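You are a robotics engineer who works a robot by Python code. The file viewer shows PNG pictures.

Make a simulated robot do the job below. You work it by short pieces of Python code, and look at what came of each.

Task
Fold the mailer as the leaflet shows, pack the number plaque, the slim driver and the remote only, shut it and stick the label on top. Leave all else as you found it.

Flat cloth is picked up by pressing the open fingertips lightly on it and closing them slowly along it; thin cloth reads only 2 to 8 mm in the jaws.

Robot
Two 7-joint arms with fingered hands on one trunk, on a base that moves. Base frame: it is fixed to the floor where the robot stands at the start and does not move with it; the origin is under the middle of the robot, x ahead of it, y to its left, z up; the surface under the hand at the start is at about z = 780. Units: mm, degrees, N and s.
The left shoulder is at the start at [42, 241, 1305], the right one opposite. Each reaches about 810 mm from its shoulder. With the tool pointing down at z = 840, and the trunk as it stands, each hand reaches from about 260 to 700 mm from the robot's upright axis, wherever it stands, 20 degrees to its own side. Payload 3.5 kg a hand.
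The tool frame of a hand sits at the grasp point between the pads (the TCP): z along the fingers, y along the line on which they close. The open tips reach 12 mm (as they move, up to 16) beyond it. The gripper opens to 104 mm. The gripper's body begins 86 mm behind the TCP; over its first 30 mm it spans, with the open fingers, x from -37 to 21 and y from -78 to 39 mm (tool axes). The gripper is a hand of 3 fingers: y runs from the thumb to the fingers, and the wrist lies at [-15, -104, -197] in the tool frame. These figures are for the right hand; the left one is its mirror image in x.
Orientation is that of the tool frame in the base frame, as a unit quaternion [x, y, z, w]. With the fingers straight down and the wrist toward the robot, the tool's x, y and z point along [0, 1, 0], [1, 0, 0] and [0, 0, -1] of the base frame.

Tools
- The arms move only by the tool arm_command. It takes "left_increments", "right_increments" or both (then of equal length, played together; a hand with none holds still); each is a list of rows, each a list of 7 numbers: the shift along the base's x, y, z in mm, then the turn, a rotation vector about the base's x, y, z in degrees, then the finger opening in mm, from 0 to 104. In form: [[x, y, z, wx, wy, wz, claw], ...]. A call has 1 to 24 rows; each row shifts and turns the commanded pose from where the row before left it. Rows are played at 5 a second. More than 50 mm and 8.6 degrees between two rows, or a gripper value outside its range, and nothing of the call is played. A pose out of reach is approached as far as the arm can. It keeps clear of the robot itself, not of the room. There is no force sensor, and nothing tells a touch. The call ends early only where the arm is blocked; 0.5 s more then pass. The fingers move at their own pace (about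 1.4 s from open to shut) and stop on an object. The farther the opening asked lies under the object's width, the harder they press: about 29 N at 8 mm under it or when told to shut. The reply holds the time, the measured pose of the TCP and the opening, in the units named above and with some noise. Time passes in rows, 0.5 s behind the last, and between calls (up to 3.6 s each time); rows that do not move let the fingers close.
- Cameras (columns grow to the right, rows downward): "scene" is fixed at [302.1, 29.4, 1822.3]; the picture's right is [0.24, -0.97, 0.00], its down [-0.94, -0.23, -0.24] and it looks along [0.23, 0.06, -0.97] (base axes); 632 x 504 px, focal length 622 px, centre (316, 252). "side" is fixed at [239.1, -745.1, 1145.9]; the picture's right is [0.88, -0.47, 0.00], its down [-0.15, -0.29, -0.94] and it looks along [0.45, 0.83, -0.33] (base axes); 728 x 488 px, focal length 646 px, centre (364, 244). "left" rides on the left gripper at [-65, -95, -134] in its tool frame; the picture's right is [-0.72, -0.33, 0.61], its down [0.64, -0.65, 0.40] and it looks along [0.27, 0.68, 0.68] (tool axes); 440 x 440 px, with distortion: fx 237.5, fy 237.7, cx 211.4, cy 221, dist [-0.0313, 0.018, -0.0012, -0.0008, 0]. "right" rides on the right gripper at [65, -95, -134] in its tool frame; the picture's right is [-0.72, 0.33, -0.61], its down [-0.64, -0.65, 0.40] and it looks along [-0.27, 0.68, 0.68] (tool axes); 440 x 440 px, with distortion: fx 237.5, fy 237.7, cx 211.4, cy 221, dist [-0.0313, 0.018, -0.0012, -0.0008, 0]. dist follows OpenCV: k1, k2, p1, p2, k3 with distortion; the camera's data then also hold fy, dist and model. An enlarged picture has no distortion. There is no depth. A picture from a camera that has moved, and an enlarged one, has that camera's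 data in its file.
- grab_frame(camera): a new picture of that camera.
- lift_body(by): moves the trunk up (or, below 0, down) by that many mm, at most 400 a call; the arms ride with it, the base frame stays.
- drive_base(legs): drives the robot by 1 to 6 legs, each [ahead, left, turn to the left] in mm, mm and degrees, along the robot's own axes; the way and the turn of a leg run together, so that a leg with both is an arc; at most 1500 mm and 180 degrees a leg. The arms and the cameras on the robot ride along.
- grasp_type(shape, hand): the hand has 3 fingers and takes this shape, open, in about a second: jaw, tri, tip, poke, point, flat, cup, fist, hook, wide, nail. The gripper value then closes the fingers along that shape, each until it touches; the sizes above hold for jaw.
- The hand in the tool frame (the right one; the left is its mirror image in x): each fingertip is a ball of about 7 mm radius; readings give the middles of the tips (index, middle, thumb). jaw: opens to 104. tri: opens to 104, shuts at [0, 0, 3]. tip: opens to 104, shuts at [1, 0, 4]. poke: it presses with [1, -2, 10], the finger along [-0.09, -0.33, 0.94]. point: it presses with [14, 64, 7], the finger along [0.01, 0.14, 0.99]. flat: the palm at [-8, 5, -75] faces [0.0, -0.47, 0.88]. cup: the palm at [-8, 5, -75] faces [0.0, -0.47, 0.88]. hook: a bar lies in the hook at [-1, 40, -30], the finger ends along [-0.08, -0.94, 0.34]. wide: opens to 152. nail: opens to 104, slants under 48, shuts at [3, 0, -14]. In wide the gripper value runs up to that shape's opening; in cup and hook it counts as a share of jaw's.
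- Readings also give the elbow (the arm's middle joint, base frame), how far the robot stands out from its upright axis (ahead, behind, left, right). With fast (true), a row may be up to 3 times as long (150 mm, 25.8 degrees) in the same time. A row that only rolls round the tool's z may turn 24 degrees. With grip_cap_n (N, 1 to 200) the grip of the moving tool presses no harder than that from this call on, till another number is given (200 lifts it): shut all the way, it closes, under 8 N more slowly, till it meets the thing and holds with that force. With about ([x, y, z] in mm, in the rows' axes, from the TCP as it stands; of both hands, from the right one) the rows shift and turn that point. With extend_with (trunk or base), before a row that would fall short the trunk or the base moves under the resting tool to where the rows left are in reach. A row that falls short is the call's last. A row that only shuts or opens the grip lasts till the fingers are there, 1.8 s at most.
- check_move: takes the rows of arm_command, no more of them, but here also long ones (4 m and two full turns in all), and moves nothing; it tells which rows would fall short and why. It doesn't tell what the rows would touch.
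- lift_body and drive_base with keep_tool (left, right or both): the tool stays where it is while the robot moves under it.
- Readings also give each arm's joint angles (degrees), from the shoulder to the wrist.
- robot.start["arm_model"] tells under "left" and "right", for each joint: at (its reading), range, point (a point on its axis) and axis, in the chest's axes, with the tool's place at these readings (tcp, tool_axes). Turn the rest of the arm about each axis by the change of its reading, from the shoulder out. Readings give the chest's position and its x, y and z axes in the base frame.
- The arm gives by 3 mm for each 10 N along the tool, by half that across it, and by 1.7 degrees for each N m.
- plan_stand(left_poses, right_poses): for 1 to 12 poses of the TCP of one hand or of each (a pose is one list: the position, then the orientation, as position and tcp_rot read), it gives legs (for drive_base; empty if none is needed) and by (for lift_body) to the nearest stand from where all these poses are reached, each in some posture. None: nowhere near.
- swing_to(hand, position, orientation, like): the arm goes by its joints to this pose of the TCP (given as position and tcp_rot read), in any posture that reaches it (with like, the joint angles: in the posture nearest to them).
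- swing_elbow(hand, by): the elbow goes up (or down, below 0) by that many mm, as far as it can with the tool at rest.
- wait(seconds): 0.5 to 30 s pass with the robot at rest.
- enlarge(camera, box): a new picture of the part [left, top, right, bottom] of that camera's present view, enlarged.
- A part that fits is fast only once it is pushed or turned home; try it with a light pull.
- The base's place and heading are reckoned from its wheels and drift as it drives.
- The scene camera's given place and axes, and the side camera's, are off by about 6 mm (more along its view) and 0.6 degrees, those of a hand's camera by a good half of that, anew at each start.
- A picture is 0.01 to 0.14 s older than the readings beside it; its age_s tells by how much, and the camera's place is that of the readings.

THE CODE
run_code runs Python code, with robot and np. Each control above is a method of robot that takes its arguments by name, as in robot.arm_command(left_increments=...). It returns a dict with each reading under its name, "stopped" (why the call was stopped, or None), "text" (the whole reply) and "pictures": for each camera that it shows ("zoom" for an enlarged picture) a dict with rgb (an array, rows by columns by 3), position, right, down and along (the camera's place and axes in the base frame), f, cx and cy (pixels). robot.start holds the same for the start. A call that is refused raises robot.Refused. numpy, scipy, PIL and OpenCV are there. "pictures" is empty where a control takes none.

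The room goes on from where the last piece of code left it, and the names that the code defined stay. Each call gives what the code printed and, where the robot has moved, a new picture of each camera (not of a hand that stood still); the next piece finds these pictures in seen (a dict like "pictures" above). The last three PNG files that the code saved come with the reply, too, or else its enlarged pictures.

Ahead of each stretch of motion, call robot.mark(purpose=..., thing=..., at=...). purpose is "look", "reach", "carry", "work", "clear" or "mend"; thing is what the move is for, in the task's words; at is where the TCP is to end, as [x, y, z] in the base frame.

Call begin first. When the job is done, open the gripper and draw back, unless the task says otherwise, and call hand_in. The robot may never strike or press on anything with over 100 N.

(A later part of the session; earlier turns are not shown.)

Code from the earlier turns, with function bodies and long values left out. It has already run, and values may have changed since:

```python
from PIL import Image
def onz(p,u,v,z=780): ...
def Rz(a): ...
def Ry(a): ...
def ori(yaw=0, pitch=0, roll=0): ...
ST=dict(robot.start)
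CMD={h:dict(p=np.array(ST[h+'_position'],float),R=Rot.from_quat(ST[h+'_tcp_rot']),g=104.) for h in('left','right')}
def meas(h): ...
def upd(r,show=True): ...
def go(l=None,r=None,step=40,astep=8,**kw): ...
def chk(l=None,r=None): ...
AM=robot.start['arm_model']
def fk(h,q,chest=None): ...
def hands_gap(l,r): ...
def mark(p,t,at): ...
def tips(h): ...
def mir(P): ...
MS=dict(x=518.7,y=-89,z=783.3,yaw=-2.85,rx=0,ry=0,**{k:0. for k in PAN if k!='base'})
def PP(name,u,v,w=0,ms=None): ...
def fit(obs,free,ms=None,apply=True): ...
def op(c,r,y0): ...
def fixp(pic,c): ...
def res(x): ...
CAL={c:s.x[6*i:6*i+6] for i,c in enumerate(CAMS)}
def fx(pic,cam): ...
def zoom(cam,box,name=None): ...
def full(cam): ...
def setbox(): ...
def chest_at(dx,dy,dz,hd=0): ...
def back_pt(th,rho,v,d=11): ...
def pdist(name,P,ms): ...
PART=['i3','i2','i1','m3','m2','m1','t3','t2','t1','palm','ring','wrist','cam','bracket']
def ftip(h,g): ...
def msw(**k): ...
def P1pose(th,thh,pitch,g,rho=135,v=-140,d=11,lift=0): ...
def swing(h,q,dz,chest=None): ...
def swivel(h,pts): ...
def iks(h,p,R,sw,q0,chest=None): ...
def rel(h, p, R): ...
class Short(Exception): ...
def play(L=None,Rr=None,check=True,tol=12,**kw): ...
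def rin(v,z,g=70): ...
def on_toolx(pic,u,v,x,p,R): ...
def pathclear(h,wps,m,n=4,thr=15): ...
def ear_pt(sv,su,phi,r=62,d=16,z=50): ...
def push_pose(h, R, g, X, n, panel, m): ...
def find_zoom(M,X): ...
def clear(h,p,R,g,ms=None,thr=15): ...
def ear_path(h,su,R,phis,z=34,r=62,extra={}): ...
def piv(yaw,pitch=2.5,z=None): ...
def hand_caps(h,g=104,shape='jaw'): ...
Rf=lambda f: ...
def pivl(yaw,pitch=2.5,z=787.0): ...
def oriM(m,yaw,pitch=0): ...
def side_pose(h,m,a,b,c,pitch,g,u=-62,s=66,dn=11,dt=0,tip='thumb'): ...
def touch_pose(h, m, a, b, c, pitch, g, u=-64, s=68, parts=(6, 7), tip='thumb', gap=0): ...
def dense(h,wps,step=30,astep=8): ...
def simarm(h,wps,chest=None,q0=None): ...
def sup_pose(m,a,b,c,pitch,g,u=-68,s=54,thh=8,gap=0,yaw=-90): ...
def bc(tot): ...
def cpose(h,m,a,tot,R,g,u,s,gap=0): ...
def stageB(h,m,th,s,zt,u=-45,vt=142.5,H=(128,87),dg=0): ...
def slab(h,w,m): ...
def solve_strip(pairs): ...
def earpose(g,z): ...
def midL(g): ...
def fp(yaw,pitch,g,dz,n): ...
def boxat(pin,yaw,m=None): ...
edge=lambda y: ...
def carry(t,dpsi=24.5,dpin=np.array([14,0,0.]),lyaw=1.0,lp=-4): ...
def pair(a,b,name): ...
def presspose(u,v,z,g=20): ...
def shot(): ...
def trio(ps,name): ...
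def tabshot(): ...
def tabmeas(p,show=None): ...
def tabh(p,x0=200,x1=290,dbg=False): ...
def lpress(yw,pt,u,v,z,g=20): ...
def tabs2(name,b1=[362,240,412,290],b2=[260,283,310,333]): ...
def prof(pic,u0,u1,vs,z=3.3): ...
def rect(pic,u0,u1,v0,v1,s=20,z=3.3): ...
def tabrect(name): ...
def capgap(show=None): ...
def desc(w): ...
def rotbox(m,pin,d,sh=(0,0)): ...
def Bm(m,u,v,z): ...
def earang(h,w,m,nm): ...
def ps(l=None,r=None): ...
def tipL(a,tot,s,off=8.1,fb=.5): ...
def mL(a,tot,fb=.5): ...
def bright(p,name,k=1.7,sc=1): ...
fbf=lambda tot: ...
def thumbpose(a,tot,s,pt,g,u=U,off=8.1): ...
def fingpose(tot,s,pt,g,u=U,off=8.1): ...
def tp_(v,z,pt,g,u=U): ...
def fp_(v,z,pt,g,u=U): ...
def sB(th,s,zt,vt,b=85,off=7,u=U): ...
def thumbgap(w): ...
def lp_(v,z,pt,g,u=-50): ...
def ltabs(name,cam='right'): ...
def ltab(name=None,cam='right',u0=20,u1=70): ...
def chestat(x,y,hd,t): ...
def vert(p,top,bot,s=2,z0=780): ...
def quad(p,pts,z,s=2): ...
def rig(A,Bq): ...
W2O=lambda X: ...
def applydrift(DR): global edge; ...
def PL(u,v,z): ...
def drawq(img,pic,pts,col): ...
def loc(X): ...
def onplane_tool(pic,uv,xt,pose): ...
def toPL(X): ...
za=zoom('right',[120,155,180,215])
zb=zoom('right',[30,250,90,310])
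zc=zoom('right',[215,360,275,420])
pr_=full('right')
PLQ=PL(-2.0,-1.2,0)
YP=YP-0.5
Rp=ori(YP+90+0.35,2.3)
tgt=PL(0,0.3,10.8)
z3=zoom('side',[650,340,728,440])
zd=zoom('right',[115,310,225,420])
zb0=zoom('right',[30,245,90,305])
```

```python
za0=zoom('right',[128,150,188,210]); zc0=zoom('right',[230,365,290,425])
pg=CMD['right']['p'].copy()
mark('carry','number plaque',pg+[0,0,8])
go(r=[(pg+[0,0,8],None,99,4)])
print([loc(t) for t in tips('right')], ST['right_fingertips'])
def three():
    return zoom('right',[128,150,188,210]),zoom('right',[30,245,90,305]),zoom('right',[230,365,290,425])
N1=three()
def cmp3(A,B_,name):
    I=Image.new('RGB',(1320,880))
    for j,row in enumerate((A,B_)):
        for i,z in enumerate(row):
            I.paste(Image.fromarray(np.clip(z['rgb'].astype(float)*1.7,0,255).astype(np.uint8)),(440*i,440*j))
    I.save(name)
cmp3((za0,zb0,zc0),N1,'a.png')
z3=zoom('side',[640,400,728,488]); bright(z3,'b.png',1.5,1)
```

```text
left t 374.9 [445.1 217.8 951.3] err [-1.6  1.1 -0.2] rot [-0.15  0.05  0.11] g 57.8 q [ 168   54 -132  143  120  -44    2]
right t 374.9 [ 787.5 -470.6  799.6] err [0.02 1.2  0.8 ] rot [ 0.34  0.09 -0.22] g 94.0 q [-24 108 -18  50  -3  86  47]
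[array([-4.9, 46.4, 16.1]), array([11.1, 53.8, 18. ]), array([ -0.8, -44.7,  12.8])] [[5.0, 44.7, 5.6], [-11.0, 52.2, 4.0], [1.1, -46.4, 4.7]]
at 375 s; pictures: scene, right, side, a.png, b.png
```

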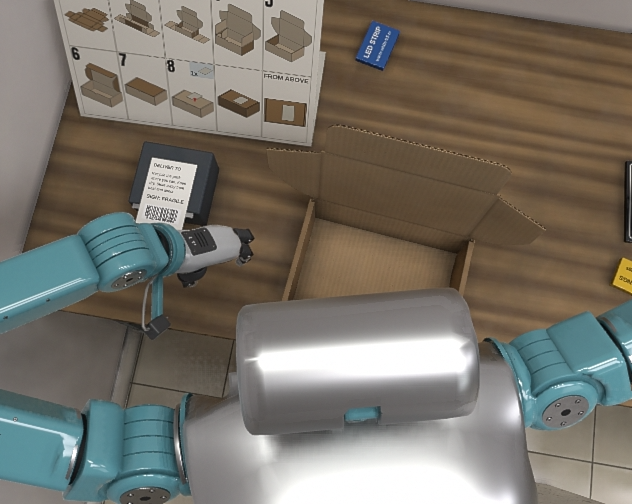

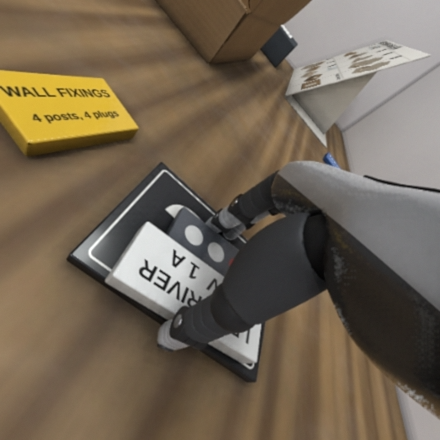

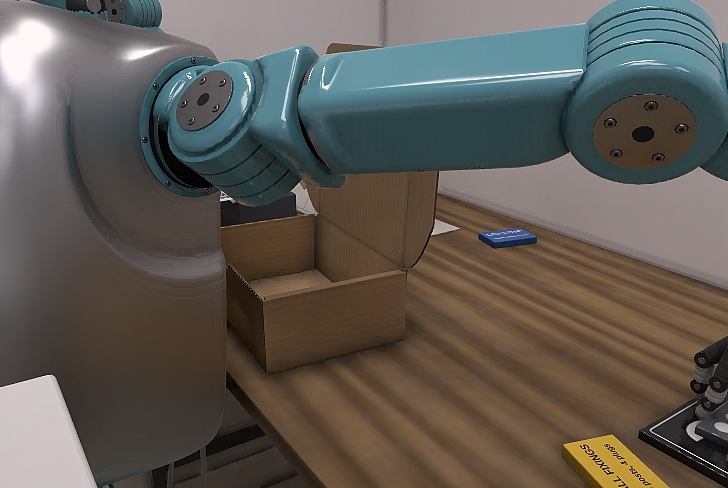

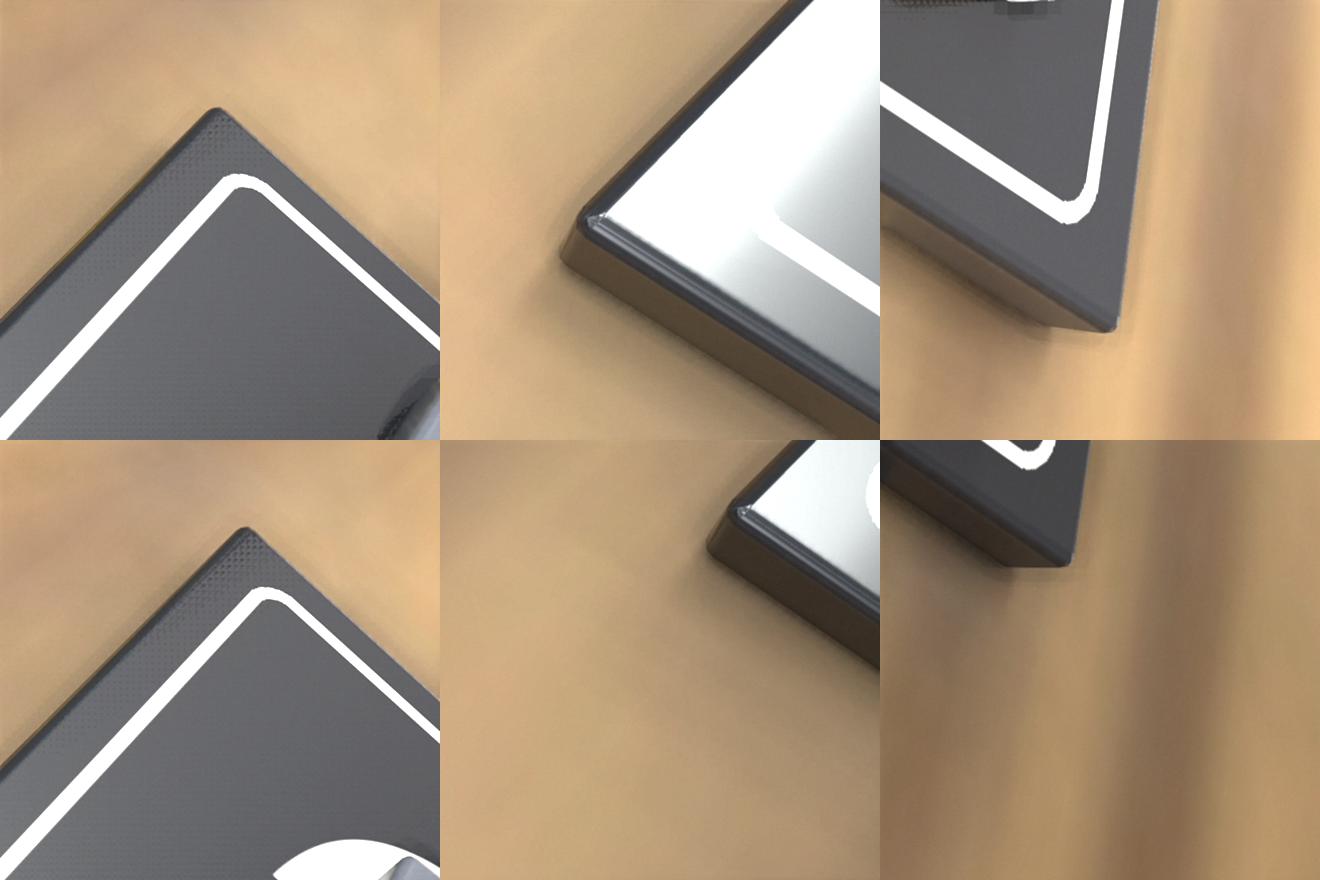

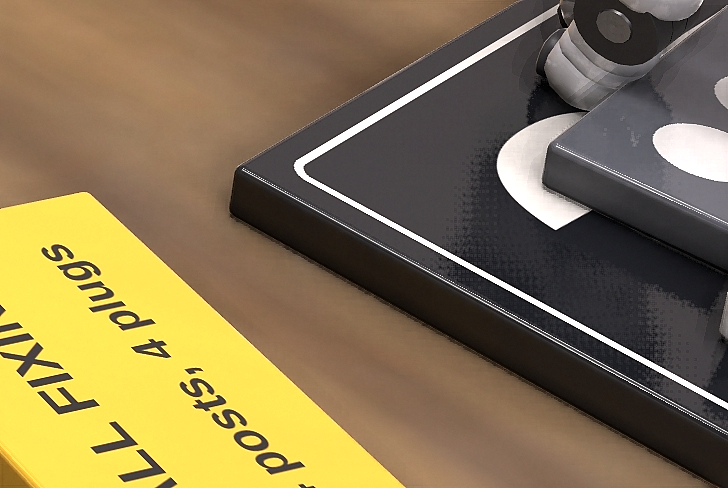

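```python
print(PART); print(AM['left']['range'],AM['right']['range'])
def two(c,psi,half=54+8.5,roll=14,z=None):
    out={}
    for h,s in(('left',1),('right',-1)):
        out[h]=(np.array(c,float)+Rz(psi).apply([0,s*half,0]),ori(psi,0,-s*roll))
    return out
QS={'left':[np.array(AM['left']['at']),np.array(ST['left_joint angles'])],'right':[np.array(AM['right']['at']),np.array(ST['right_joint angles'])]}
def best(h,p,R,ch):
    rng=np.array(AM[h]['range']); bb=None
    for sw in (10,30,50,70,90,110):
        q,e=iks(h,p,R,sw,AM[h]['at'],ch)
        mg=np.minimum(q-rng[:,0],rng[:,1]-q).min()
        if e<1 and (bb is None or mg>bb[0]): bb=(round(mg),sw,np.round(q).astype(int),np.round(fk(h,q,ch)[2][3]).astype(int))
    return bb
for hd,t,psi in ((0,-60,-10),(-8,-40,-10),(-15,-20,-15),(-15,40,-15)):
    ch=chestat(152,-2,hd,t); print('hd',hd,'t',t,'psi',psi)
    for nm,c,ps_ in (('pick',(505,-305,791),psi),('up',(505,-305,900),psi),('over',(527,-14,900),0),('in',(527,-14,794),0)):
        T=two(c,ps_)
        print('  ',nm,best('left',*T['left'],ch),'|',best('right',*T['right'],ch))
T=two((527,-14,794),0)
print(hands_gap((*T['left'],70),(*T['right'],70)), clear('left',*T['left'],70,MS),'|',clear('right',*T['right'],70,MS))
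```

```text
['i3', 'i2', 'i1', 'm3', 'm2', 'm1', 't3', 't2', 't1', 'palm', 'ring', 'wrist', 'cam', 'bracket']
[[-66.0, 170.0], [-23.0, 147.0], [-147.0, 147.0], [2.0, 144.0], [-164.0, 164.0], [-115.0, 115.0], [-172.0, 172.0]] [[-66.0, 170.0], [-23.0, 147.0], [-147.0, 147.0], [2.0, 144.0], [-164.0, 164.0], [-115.0, 115.0], [-172.0, 172.0]]
hd 0 t -60 psi -10
   pick (3, 50, array([ 46, -20, -92,  61,   5, -64,  91]), array([ 383,  107, 1038])) | (29, 30, array([-18,  12,  26, 115,  38, -63,  -6]), array([ 117, -316,  965]))
   up (4, 70, array([ 66, -19, -96,  79,  25, -77, 100]), array([ 447,  114, 1109])) | (12, 10, array([ -4,   3,  39, 132,  34, -94,  -9]), array([ 179, -277,  945]))
   over (14, 10, array([  7,   9, -36, 130,  -5, -90,  42]), array([240, 269, 946])) | (12, 10, array([  5,  10, -31, 132,  -2, -89,  38]), array([ 228, -281,  945]))
   in (30, 10, array([  1,  12, -37, 114,  -8, -67,  45]), array([206, 284, 946])) | (28, 10, array([ -2,  13, -31, 116,  -5, -65,  41]), array([ 192, -294,  947]))
hd -8 t -40 psi -10
   pick (10, 50, array([ 45, -13, -90,  64,   3, -65,  96]), array([ 403,  107, 1045])) | (37, 110, array([ 38,  70, -83, 107,   5, -27,  94]), array([ 203, -529, 1160]))
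   up (12, 70, array([ 65, -11, -96,  84,  22, -79, 104]), array([ 470,  111, 1117])) | (19, 110, array([  75,   82, -109,  125,   24,  -33,   85]), array([ 186, -548, 1234]))
   over (11, 10, array([ -1,  12, -29, 133,  -7, -85,  44]), array([236, 281, 967])) | (21, 90, array([  75,   30, -109,  123,   19,  -69,  108]), array([ 405, -407, 1166]))
   in (29, 10, array([ -7,  14, -30, 115, -10, -62,  49]), array([209, 292, 970])) | (38, 70, array([ 47,  29, -93, 106,   4, -60,  94]), array([ 336, -393, 1060]))
hd -15 t -20 psi -15
   pick (17, 50, array([ 43,  -6, -86,  66,   1, -61,  94]), array([ 422,  112, 1055])) | (44, 90, array([ 27,  57, -66, 100,  16, -32,  73]), array([ 152, -499, 1120]))
   up (21, 70, array([ 62,  -2, -95,  87,  20, -76, 103]), array([ 493,  114, 1125])) | (25, 110, array([  80,   69, -117,  119,   19,  -36,   95]), array([ 186, -541, 1241]))
   over (10, 10, array([-10,  14, -22, 134,  -8, -80,  46]), array([230, 290, 992])) | (30, 90, array([  74,   22, -110,  114,   20,  -63,  104]), array([ 371, -399, 1177]))
   in (29, 90, array([  53,   42, -111,  115,   -5,  -70,  127]), array([ 473,  350, 1118])) | (44, 70, array([ 49,  21, -96,  95,   7, -54,  90]), array([ 308, -376, 1075]))
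hd -15 t 40 psi -15
   pick (9, 50, array([ 39, -14, -87,  42,  -2, -45,  97]), array([ 382,   80, 1117])) | (61, 70, array([ 12,  42, -44,  83,  26, -27,  44]), array([ 130, -438, 1115]))
   up (19, 50, array([ 44,  -4, -82,  74,   5, -68,  90]), array([ 426,  120, 1127])) | (37, 110, array([  65,   62, -109,  107,   12,  -32,   99]), array([ 191, -524, 1261]))
   over (22, 90, array([  56,   45, -109,  122,    1,  -73,  123]), array([ 471,  362, 1201])) | (42, 70, array([ 51,  23, -93, 102,  13, -59,  86]), array([ 304, -384, 1152]))
   in (45, 30, array([ -3,  24, -40,  99, -16, -50,  74]), array([ 265,  328, 1063])) | (39, 70, array([ 43,  16, -97,  79,   3, -43,  91]), array([ 290, -345, 1117]))
(21, 12, 12) TABLETOP/m3 0 base/m3+_3 table/m3 0 base/t3+1 base/i3+1 base/m2+12 innerL/palm-12 innerL/m1-12 | TABLETOP/m3 0 base/m3+_3 table/m3 0 base/t3+1 base/i3+1 innerR/m1-12 base/m2+12 innerR/palm-12
at 375 s; pictures: none, as the robot has not moved
```

```python
C3=[onz(N1[0],245,87,789.0),onz(N1[1],292,72,789.0),onz(N1[2],193,123,789.0)]
print([loc(c) for c in C3])
cen=(C3[0]+C3[2])/2; e=C3[2]-C3[1]; print(cen,loc(cen),np.degrees(np.arctan2(e[1],e[0])))
pr_=full('right'); bright(pr_,'a.png',1.6,2)
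def chest_real(t):
    # from measured values at this base
    off=np.interp(t,[-242,-102,40],[96,46,11]); tl=np.interp(t,[-242,-102,40],[15.5,7.4,2.4]); Rb=Rz(25.7)
    return (np.array([194.3,-60.1,1307+t])+Rb.apply([off,0,0]),Rb*Ry(tl))
path=[((783,-455,791),98),((740,-300,791),90),((660,-295,791),90),((580,-297,791),85),((505,-305,791),76)]
for t in (-242,-130,-60,10):
    print('t',t)
    for p,yw in path: print('   ',p,best('right',np.array(p,float),ori(yw,2),chest_real(t)))
    print('   L',best('left',CMD['left']['p'],CMD['left']['R'],chest_real(t)))
```

```text
[array([-73.3,  68.5,   9. ]), array([-73.4, -40.5,   9. ]), array([ 75.9, -40.5,   9. ])]
[ 786.9  -458.01  789.  ] [ 1.3 14.   9. ] 7.928627372751526
t -242
    (783, -455, 791) (20, 90, array([  -6,   82,   18,   58,  123,  -95, -108]), array([ 545, -491, 1020]))
    (740, -300, 791) (32, 70, array([-14,  64,  37, 103, 105, -83, -66]), array([ 490, -495,  949]))
    (660, -295, 791) (23, 70, array([-32,  53,  53, 121, 104, -83, -62]), array([ 417, -504,  938]))
    (580, -297, 791) (7, 70, array([-43,  37,  63, 137, 102, -84, -60]), array([ 322, -489,  930]))
    (505, -305, 791) None
   L (1, 110, array([ 160,   56, -123,  143,  116,  -49,    6]), array([ 201,  473, 1204]))
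t -130
    (783, -455, 791) (19, 110, array([  59,   66,  -75,   21,  138,  -91, -129]), array([ 587, -431, 1084]))
    (740, -300, 791) (51, 90, array([  1,  72,  -8,  86, 113, -62, -82]), array([ 503, -495, 1073]))
    (660, -295, 791) (38, 70, array([-22,  51,  25, 106,  93, -75, -73]), array([ 410, -493, 1007]))
    (580, -297, 791) (22, 70, array([-38,  38,  37, 122,  87, -74, -69]), array([ 317, -487, 1001]))
    (505, -305, 791) (11, 70, array([-47,  17,  45, 133,  81, -77, -71]), array([ 214, -438,  999]))
   L (5, 110, array([ 128,   54, -126,  139,   86,  -41,   13]), array([ 221,  475, 1255]))
t -60
    (783, -455, 791) None
    (740, -300, 791) (50, 90, array([ 17,  64, -31,  70, 114, -59, -92]), array([ 511, -469, 1108]))
    (660, -295, 791) (50, 90, array([-16,  63,  -3,  92, 104, -54, -83]), array([ 443, -505, 1106]))
    (580, -297, 791) (33, 70, array([-33,  38,  24, 109,  83, -68, -76]), array([ 322, -481, 1048]))
    (505, -305, 791) (24, 50, array([-34,   7,  42, 120,  68, -86, -82]), array([ 216, -376, 1002]))
   L (13, 50, array([ 33,  40, -35, 131,  62, -89,  -9]), array([ 177,  402, 1041]))
t 10
    (783, -455, 791) None
    (740, -300, 791) (43, 90, array([  29,   52,  -46,   45,  120,  -60, -106]), array([ 524, -419, 1143]))
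    (660, -295, 791) (56, 90, array([  0,  57, -23,  74, 108, -52, -94]), array([ 454, -476, 1141]))
    (580, -297, 791) (44, 110, array([-22,  65, -20,  93, 114, -32, -91]), array([ 419, -518, 1182]))
    (505, -305, 791) (32, 50, array([-31,   9,  34, 105,  66, -76, -89]), array([ 225, -382, 1060]))
   L (23, 50, array([ 24,  39, -38, 121,  55, -80, -19]), array([ 146,  378, 1093]))
at 375 s; pictures: a.png
```

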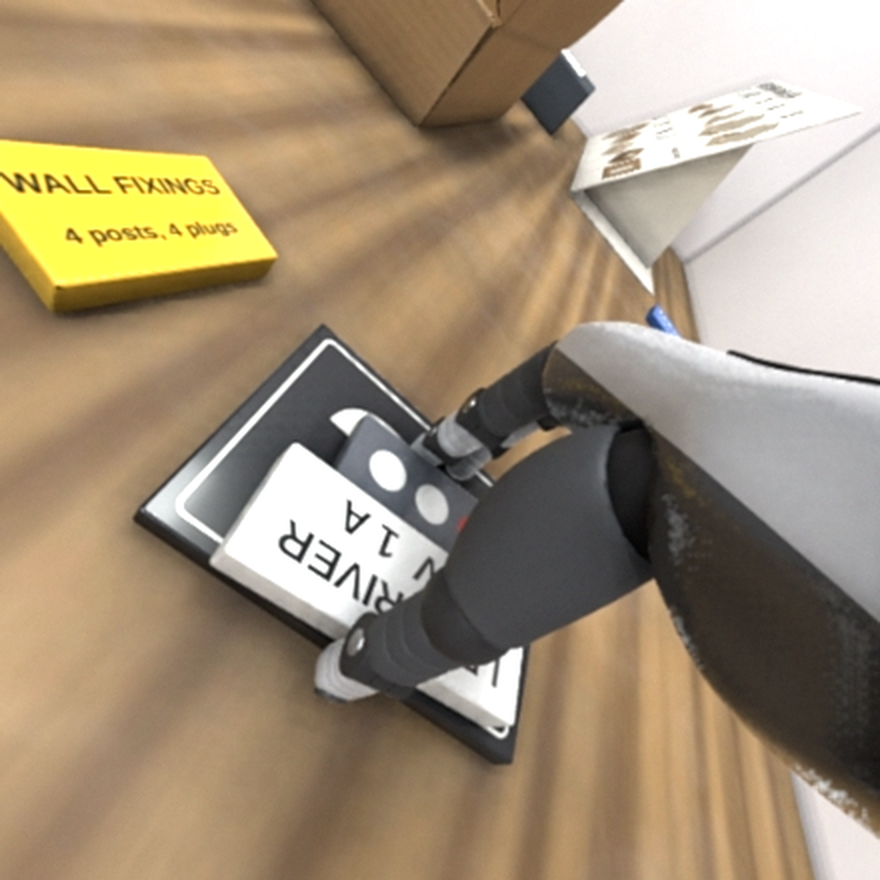

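```python
PLQ=PL(1.3,14.0,0); PLQ[2]=780
pn=CMD['right']['p'].copy()
mark('mend','number plaque',PL(0,0,10.3))
Rp=ori(YP+90+0.3,1.5)
go(r=[(pn+[0,0,5],Rp,99,2),(PL(0,-0.5,23.5),Rp,99,2),(None,None,116,4),(PL(0,0,10.5),Rp,116,3)])
print([loc(t) for t in tips('right')], ST['right_fingertips'])
pr_=full('right'); bright(pr_,'a.png',1.6,2)
```

```text
left t 377.9 [445.5 217.5 951.3] err [-1.2  0.8 -0.2] rot [-0.15  0.05  0.11] g 57.8 q [ 168   54 -132  143  120  -44    2]
right t 377.9 [ 788.4 -458.2  789.8] err [ 1.52 -0.15 -0.7 ] rot [ 0.11 -0.1  -0.3 ] g 116.7 q [-21 109 -21  56  -3  80  48]
[array([-4.6, 64.8, 12.8]), array([12.5, 64.7, 12.3]), array([  0.8, -65.4,  10.1])] [[6.1, 65.2, -1.2], [-11.0, 65.1, -0.7], [0.7, -65.0, -2.1]]
at 378 s; pictures: scene, right, side, a.png
```

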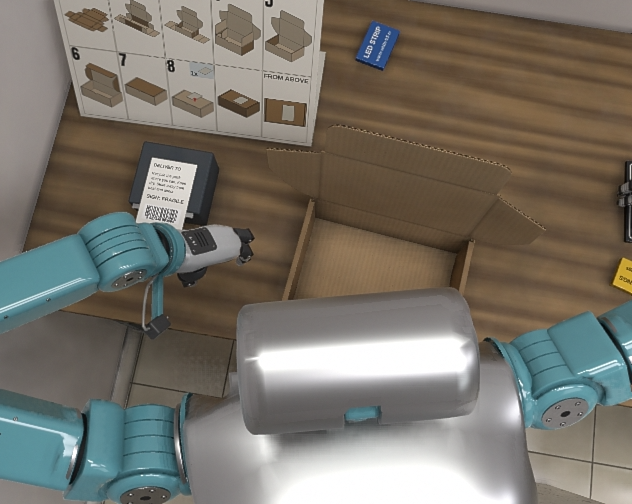

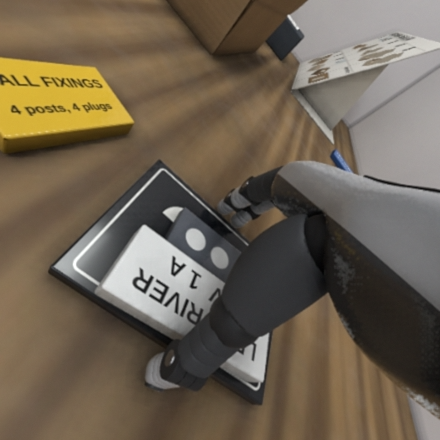

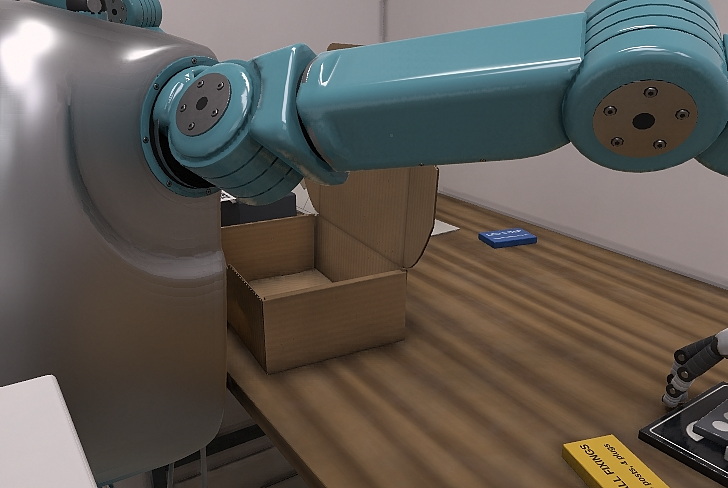

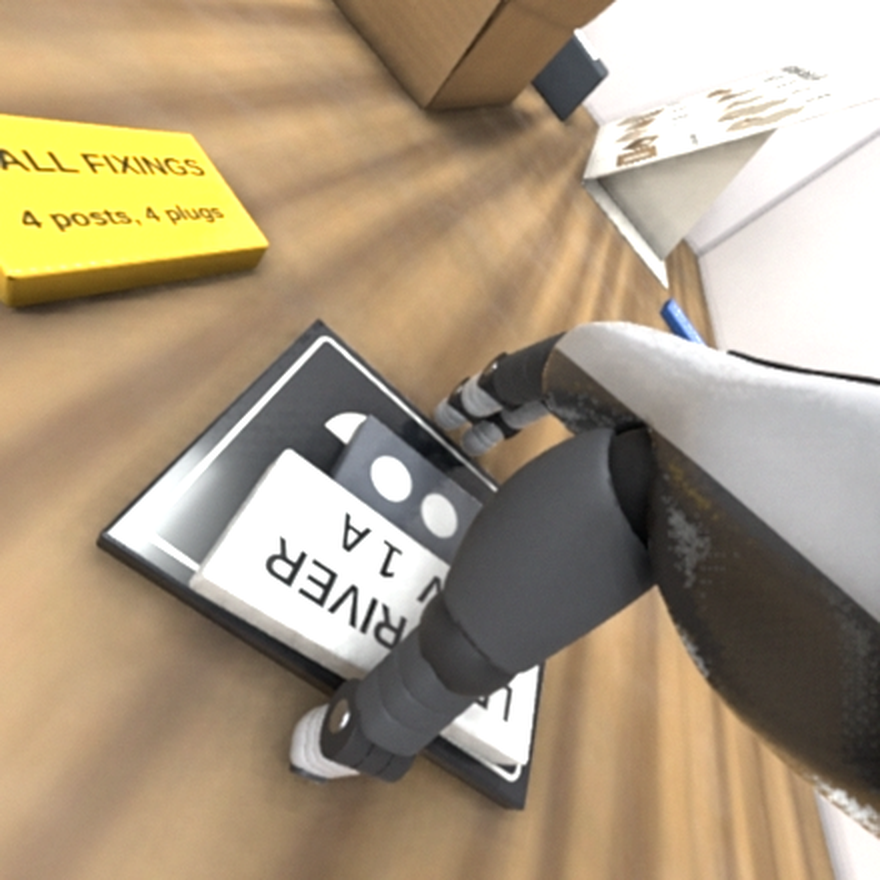

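```python
for nm,uv,zz in (('drv',(190/2,583/2),802.6),('drv',(289/2,449/2),802.6),('drv',(523/2,765/2),802.6),('rem',(371/2,414/2),798.6),('pl',(320/2,319/2),789),('pl',(99/2,537/2),789),('pl',(523/2,808/2),789)):
    print(nm,loc(onz(pr_,*uv,zz)))
for uv in ((268,243),(193,133),(8,277)): print('fix',np.round(onz(pr_,uv[0]/2,uv[1]/2,796),1))
P1=np.array([735,-297,789.8]); Rp1=ori(93,1.5)
pathclear('right',[(P1,Rp1,116)],MS,n=5)
chk(r=[(P1,Rp1,116)])
```

```text
drv [-52.4 -56.8  22.6]
drv [-53.2 -12.   22.6]
drv [ 57.4 -48.7  22.6]
rem [-37.8  24.6  18.6]
pl [-73.4  55.2   9. ]
pl [-74.  -55.1   9. ]
pl [ 74.5 -54.5   9. ]
fix [ 674.6 -413.9  796. ]
fix [ 625.6 -402.7  796. ]
fix [ 659.9 -495.5  796. ]
   [ 253. -412.   10.] TABLETOP/t3 14 PLAQUE/t3 3 table/t3 14
   [ 242. -379.   10.] TABLETOP/t3 14 PLAQUE/t3 3 table/t3 14
   [ 232. -347.   10.] TABLETOP/t3 14 PLAQUE/t3 3 table/t3 14
   [ 221. -315.   10.] TABLETOP/t3 14 PLAQUE/t3 3 table/t3 14
   [ 211. -283.   10.] TABLETOP/t3 14 PLAQUE/t3 21 table/t3 14
every row is in reach
right fingertips at the last pose, as now bent (base frame): [[726.0, -232.0, 792.0], [743.0, -231.0, 790.0], [738.0, -363.0, 789.0]]
at 378 s; pictures: scene, side
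```

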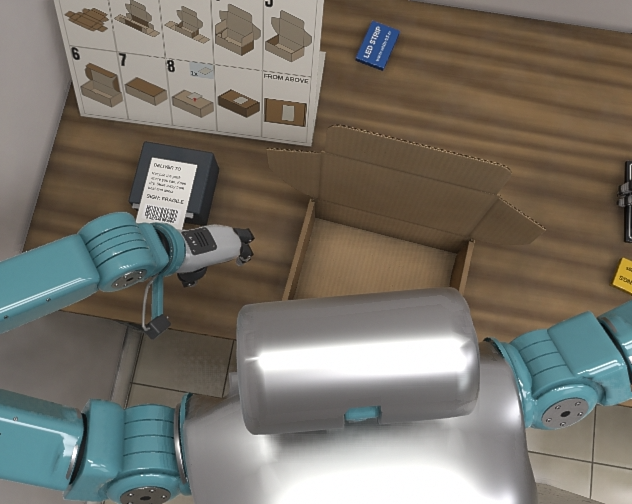

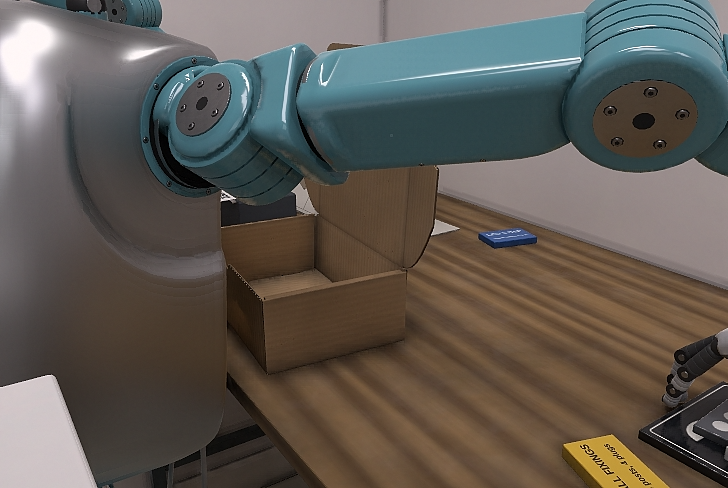

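```python
P1=np.array([742,-297,789.8]); Rp1=ori(92,1.5)
mark('carry','number plaque with driver and remote',P1)
go(r=[((786,-440,789.6),None,116,2),((778,-345,789.6),ori(95,1.5),116,5),((765,-315,789.7),ori(93.5,1.5),116,2),(P1,Rp1,116,2)])
print(np.round(tips('right'),1), ST['right_fingertips'])
pr_=full('right'); bright(pr_,'a.png',1.6,2)
```

```text
left t 380.6 [445.4 217.5 951.3] err [-1.3  0.8 -0.2] rot [-0.15  0.05  0.11] g 57.8 q [ 168   54 -132  143  120  -44    2]
right t 380.6 [ 742.3 -297.9  789. ] err [ 0.3 -0.9 -0.8] rot [-0.24  0.09 -0.17] g 116.1 q [ -3 124 -33 103   5  44  57]
[[ 734.1 -233.   791.6]
 [ 751.2 -232.5  791.1]
 [ 743.7 -362.9  789.7]] [[6.1, 65.2, -1.2], [-11.0, 65.1, -0.7], [0.7, -65.0, -2.1]]
at 381 s; pictures: scene, right, side, a.png
```

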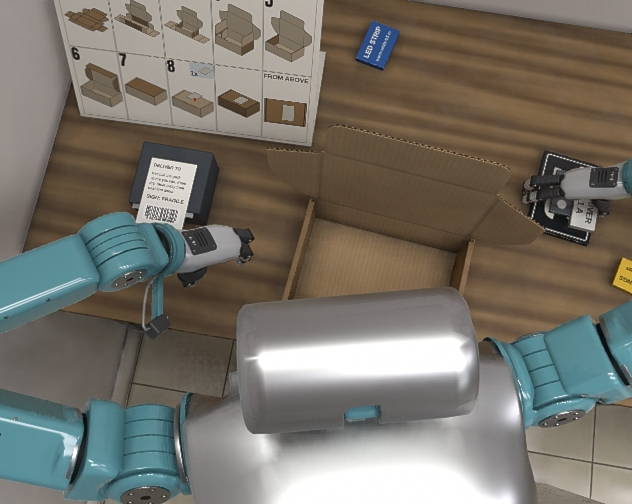

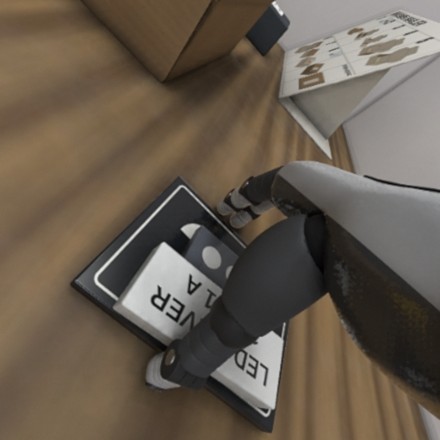

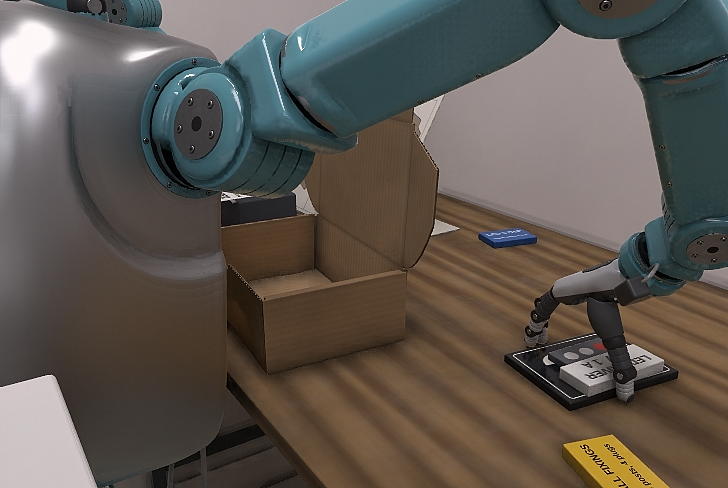

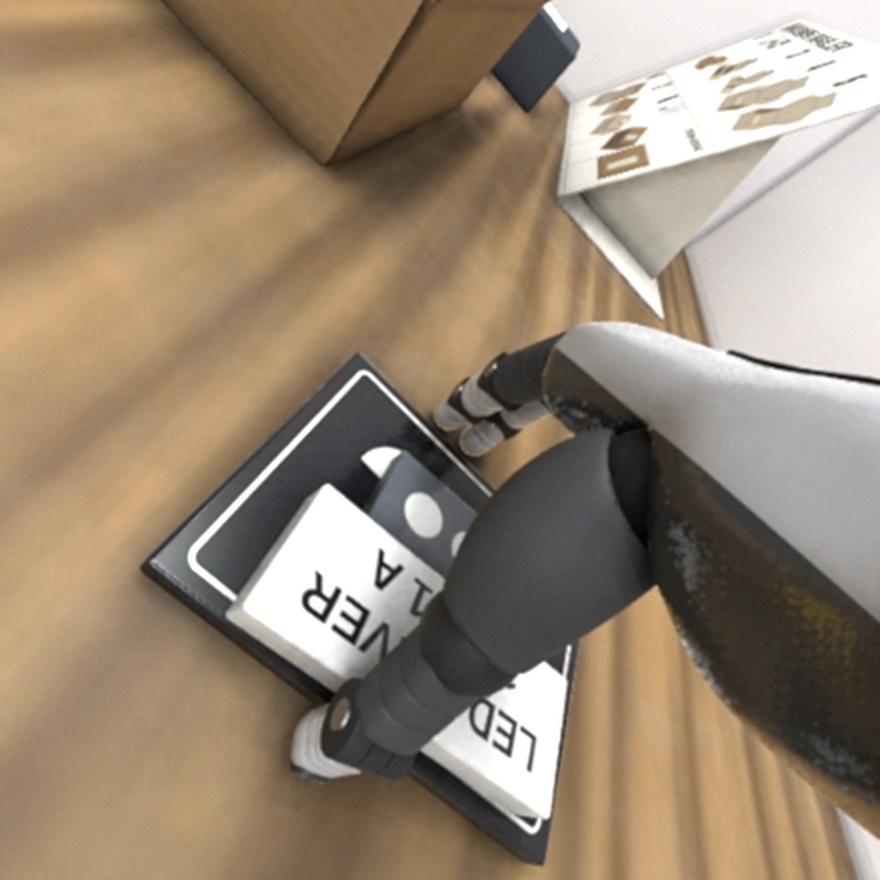

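```python
mark('carry','number plaque with driver and remote',P1)
r=robot.lift_body(by=250,keep_tool='both'); upd(r); print(r['text'])
print(np.round(tips('right'),1))
pr_=full('right'); bright(pr_,'a.png',1.6,2)
```

```text
left t 383.0 [446.9 216.8 950.8] err [ 0.2  0.1 -0.7] rot [-0.15  0.05  0.11] g 57.8 q [ 141   42 -147  137   86  -23   16]
right t 383.0 [ 741.7 -296.   787.3] err [-0.3  1.  -2.5] rot [-0.24  0.2  -0.05] g 116.9 q [-60 115   8  82   6  40  53]
t: 383.0
left_position: [446.9, 216.8, 950.8]
left_tcp_rot: [0.919, 0.389, -0.024, -0.058]
left_gripper_width: 57.8
left_shape: wide
left_fingertips: [[-6.4, 37.1, 3.6], [11.3, 36.5, 3.7], [0.3, -37.7, 3.4]]
left_joint angles: [141.1, 42.3, -146.7, 137.4, 85.7, -22.8, 15.9]
left_elbow: [240.9, 440.0, 1327.7]
right_position: [741.7, -296.0, 787.3]
right_tcp_rot: [-0.017, 1.0, 0.011, -0.002]
right_gripper_width: 116.9
right_shape: wide
right_fingertips: [[6.1, 65.2, -1.2], [-11.0, 65.1, -0.7], [0.2, -64.7, -1.3]]
right_joint angles: [-59.8, 115.0, 8.1, 82.5, 5.5, 40.5, 53.0]
right_elbow: [599.8, -437.1, 1208.1]
right hand out of reach, approached as far as the arm can: row 1
trunk travel left (down, up): [-283.0, 471.0]
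robot x, y, heading: [194.3, -60.1, 25.7]
stands out: [441.0, 240.0, 506.0, 613.0]
chest position: [240.3, -39.1, 1188.8]
chest axes: [[0.8925, 0.4285, -0.1412], [-0.4328, 0.9015, 0.0001], [0.1273, 0.061, 0.99]]
[[ 733.4 -231.1  790. ]
 [ 750.5 -230.6  789.4]
 [ 743.7 -360.7  787.2]]
at 383 s; pictures: scene, side, a.png
```

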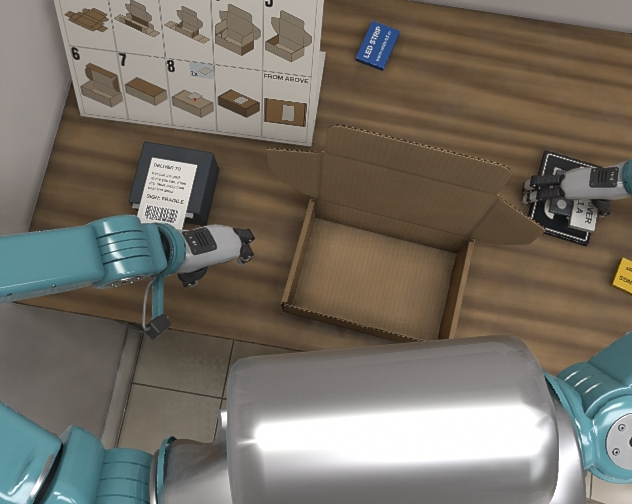

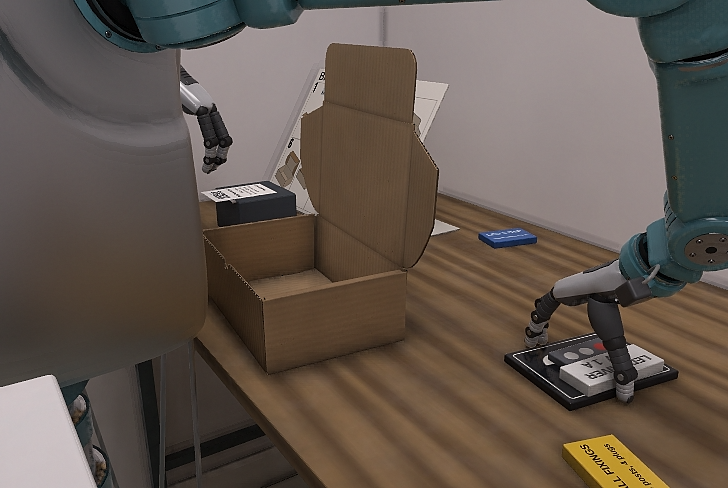

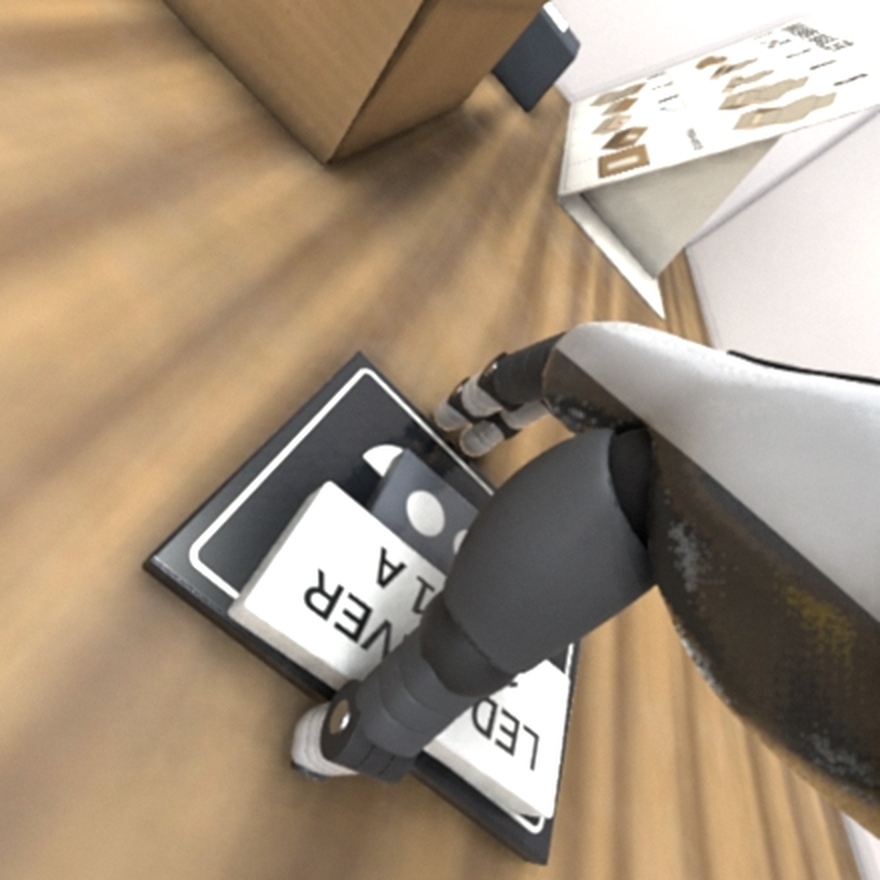

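```python
r=robot.swing_elbow(hand='right',by=-120); upd(r); print(ST['right_elbow'], [x for x in r['text'].split('\n') if x.split(':')[0] not in r])
r=robot.swing_elbow(hand='left',by=-220); upd(r); print(ST['left_elbow'], [x for x in r['text'].split('\n') if x.split(':')[0] not in r])
```

```text
left t 384.0 [446.4 217.3 951.2] err [-0.3  0.6 -0.3] rot [-0.15  0.05  0.11] g 57.8 q [ 142   43 -146  138   87  -23   15]
right t 384.0 [ 741.7 -296.1  789.9] err [-0.3  0.9  0.1] rot [-0.24  0.2  -0.16] g 115.6 q [-61 109  17  84 -10  41  64]
[584.6, -452.5, 1192.7] []
left t 386.2 [446.3 218.2 950.4] err [-0.4  1.5 -1.1] rot [-0.15  0.05  0.11] g 57.8 q [ 71  58 -65 138  78 -72   7]
right t 386.2 [ 741.8 -296.   789.9] err [-0.2  1.   0.1] rot [-0.24  0.2  -0.16] g 115.6 q [-60 109  17  84 -10  41  64]
[204.3, 476.6, 1110.9] []
at 386 s; pictures: scene, side
```

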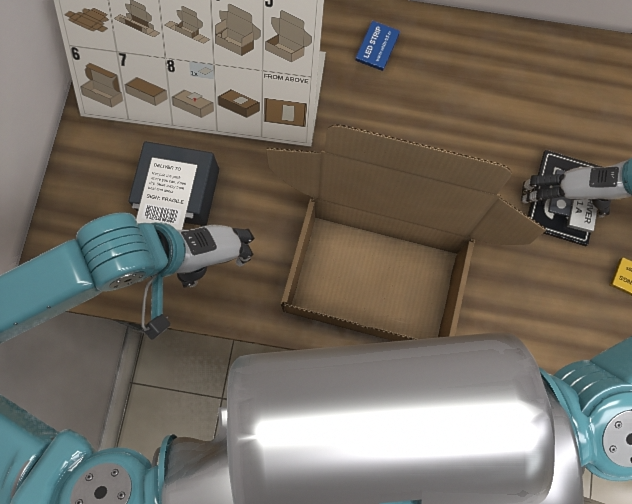

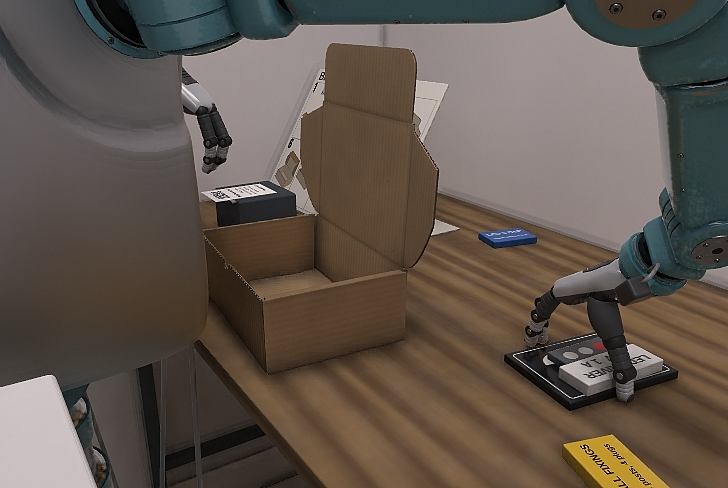

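```python
print(AM['right']['axis'][:3], AM['right']['at'])
q=np.array(ST['right_joint angles']); p,R=meas('right'); sw0=swivel('right',fk('right',q)[2]); print(sw0)
AMr=np.array(AM['right']['range']).copy()
AM['right']['range'][0]=[-170,170]
for sw in np.arange(sw0,50,-7):
    q,e=iks('right',p,R,sw,q); print(round(sw),np.round(q).astype(int),round(e,1),np.round(fk('right',q)[2][3]))
AM['right']['range'][0]=[-66.0,170.0]
S=np.array([495,-305,790.]); 
x=chk(r=[((660,-293,790),ori(90,1.5),116),((580,-295,790),ori(86,1.5),116),(S,ori(75,1.5),116)])
```

```text
[[0.0, -1.0, 0.0], [-0.9972, 0.0, 0.0744], [-0.0719, -0.2585, -0.9633]] [-4.27, 14.98, -6.35, 132.84, 6.03, -86.46, 14.73]
138.7205853473131
139 [-60 109  17  84 -10  41  64] 0.0 [ 583. -455. 1194.]
132 [-66 104  28  84 -20  42  71] 0.0 [ 572. -467. 1181.]
125 [-78 101  45  84 -30  44  77] 0.0 [ 560. -476. 1166.]
118 [-101   98   73   84  -39   47   83] 0.0 [ 549. -484. 1150.]
111 [-132   99  109   84  -47   50   88] 0.0 [ 539. -489. 1132.]
104 [-155  101  136   84  -55   54   92] 0.0 [ 529. -491. 1114.]
97 [-161  103  146   84  -58   56   93] 0.2 [ 524. -492. 1104.]
90 [-161  103  146   83  -58   56   93] 0.5 [ 524. -491. 1104.]
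83 [-161  103  146   83  -59   56   93] 0.8 [ 524. -491. 1104.]
76 [-161  103  146   83  -59   57   93] 1.1 [ 524. -491. 1103.]
69 [-161  103  146   83  -59   57   93] 1.4 [ 525. -490. 1103.]
62 [-161  103  146   83  -59   57   94] 1.7 [ 525. -490. 1102.]
55 [-161  104  146   83  -59   57   94] 2.0 [ 525. -490. 1102.]
every row is in reach
right fingertips at the last pose, as now bent (base frame): [[506.0, -240.0, 791.0], [523.0, -245.0, 790.0], [478.0, -368.0, 789.0]]
at 386 s; pictures: scene, side
```

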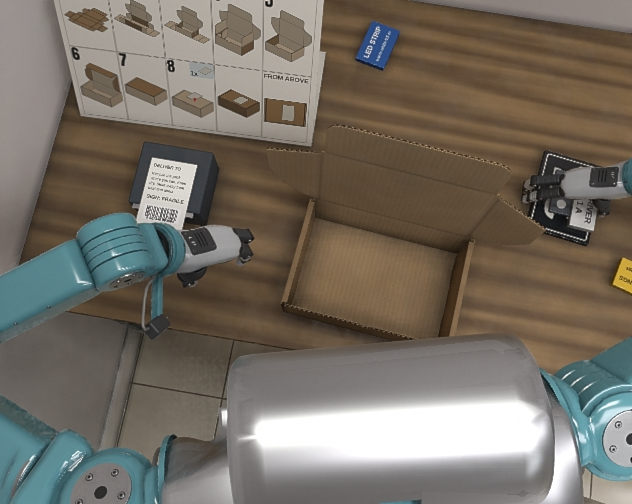

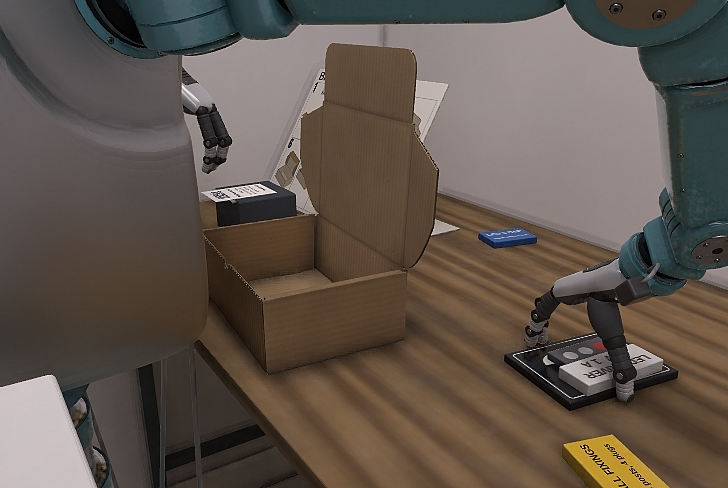

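```python
mark('carry','number plaque with driver and remote',(488,-300,790))
go(r=[(CMD['right']['p']+[0,0,0.6],None,99,4)],grip_cap_n=7)
print(np.round(tips('right'),1), ST['right_fingertips'])
pr_=full('right'); bright(pr_,'a.png',1.6,2)
z3=zoom('side',[490,290,690,424]); bright(z3,'b.png',1.5,1)
```

```text
left t 387.5 [446.  217.8 950.3] err [-0.7  1.1 -1.2] rot [-0.15  0.05  0.11] g 57.8 q [ 71  58 -65 138  78 -72   7]
right t 387.5 [ 742.5 -297.2  791.5] err [ 0.5 -0.2  1.1] rot [-0.59  0.2  -0.28] g 101.9 q [-60 109  16  84 -10  41  64]
[[ 735.1 -237.4  790.8]
 [ 752.  -238.5  788. ]
 [ 744.4 -359.9  790.2]] [[5.6, 60.0, 1.7], [-11.3, 58.3, 4.4], [0.0, -62.7, 0.3]]
at 388 s; pictures: scene, right, side, a.png, b.png
```

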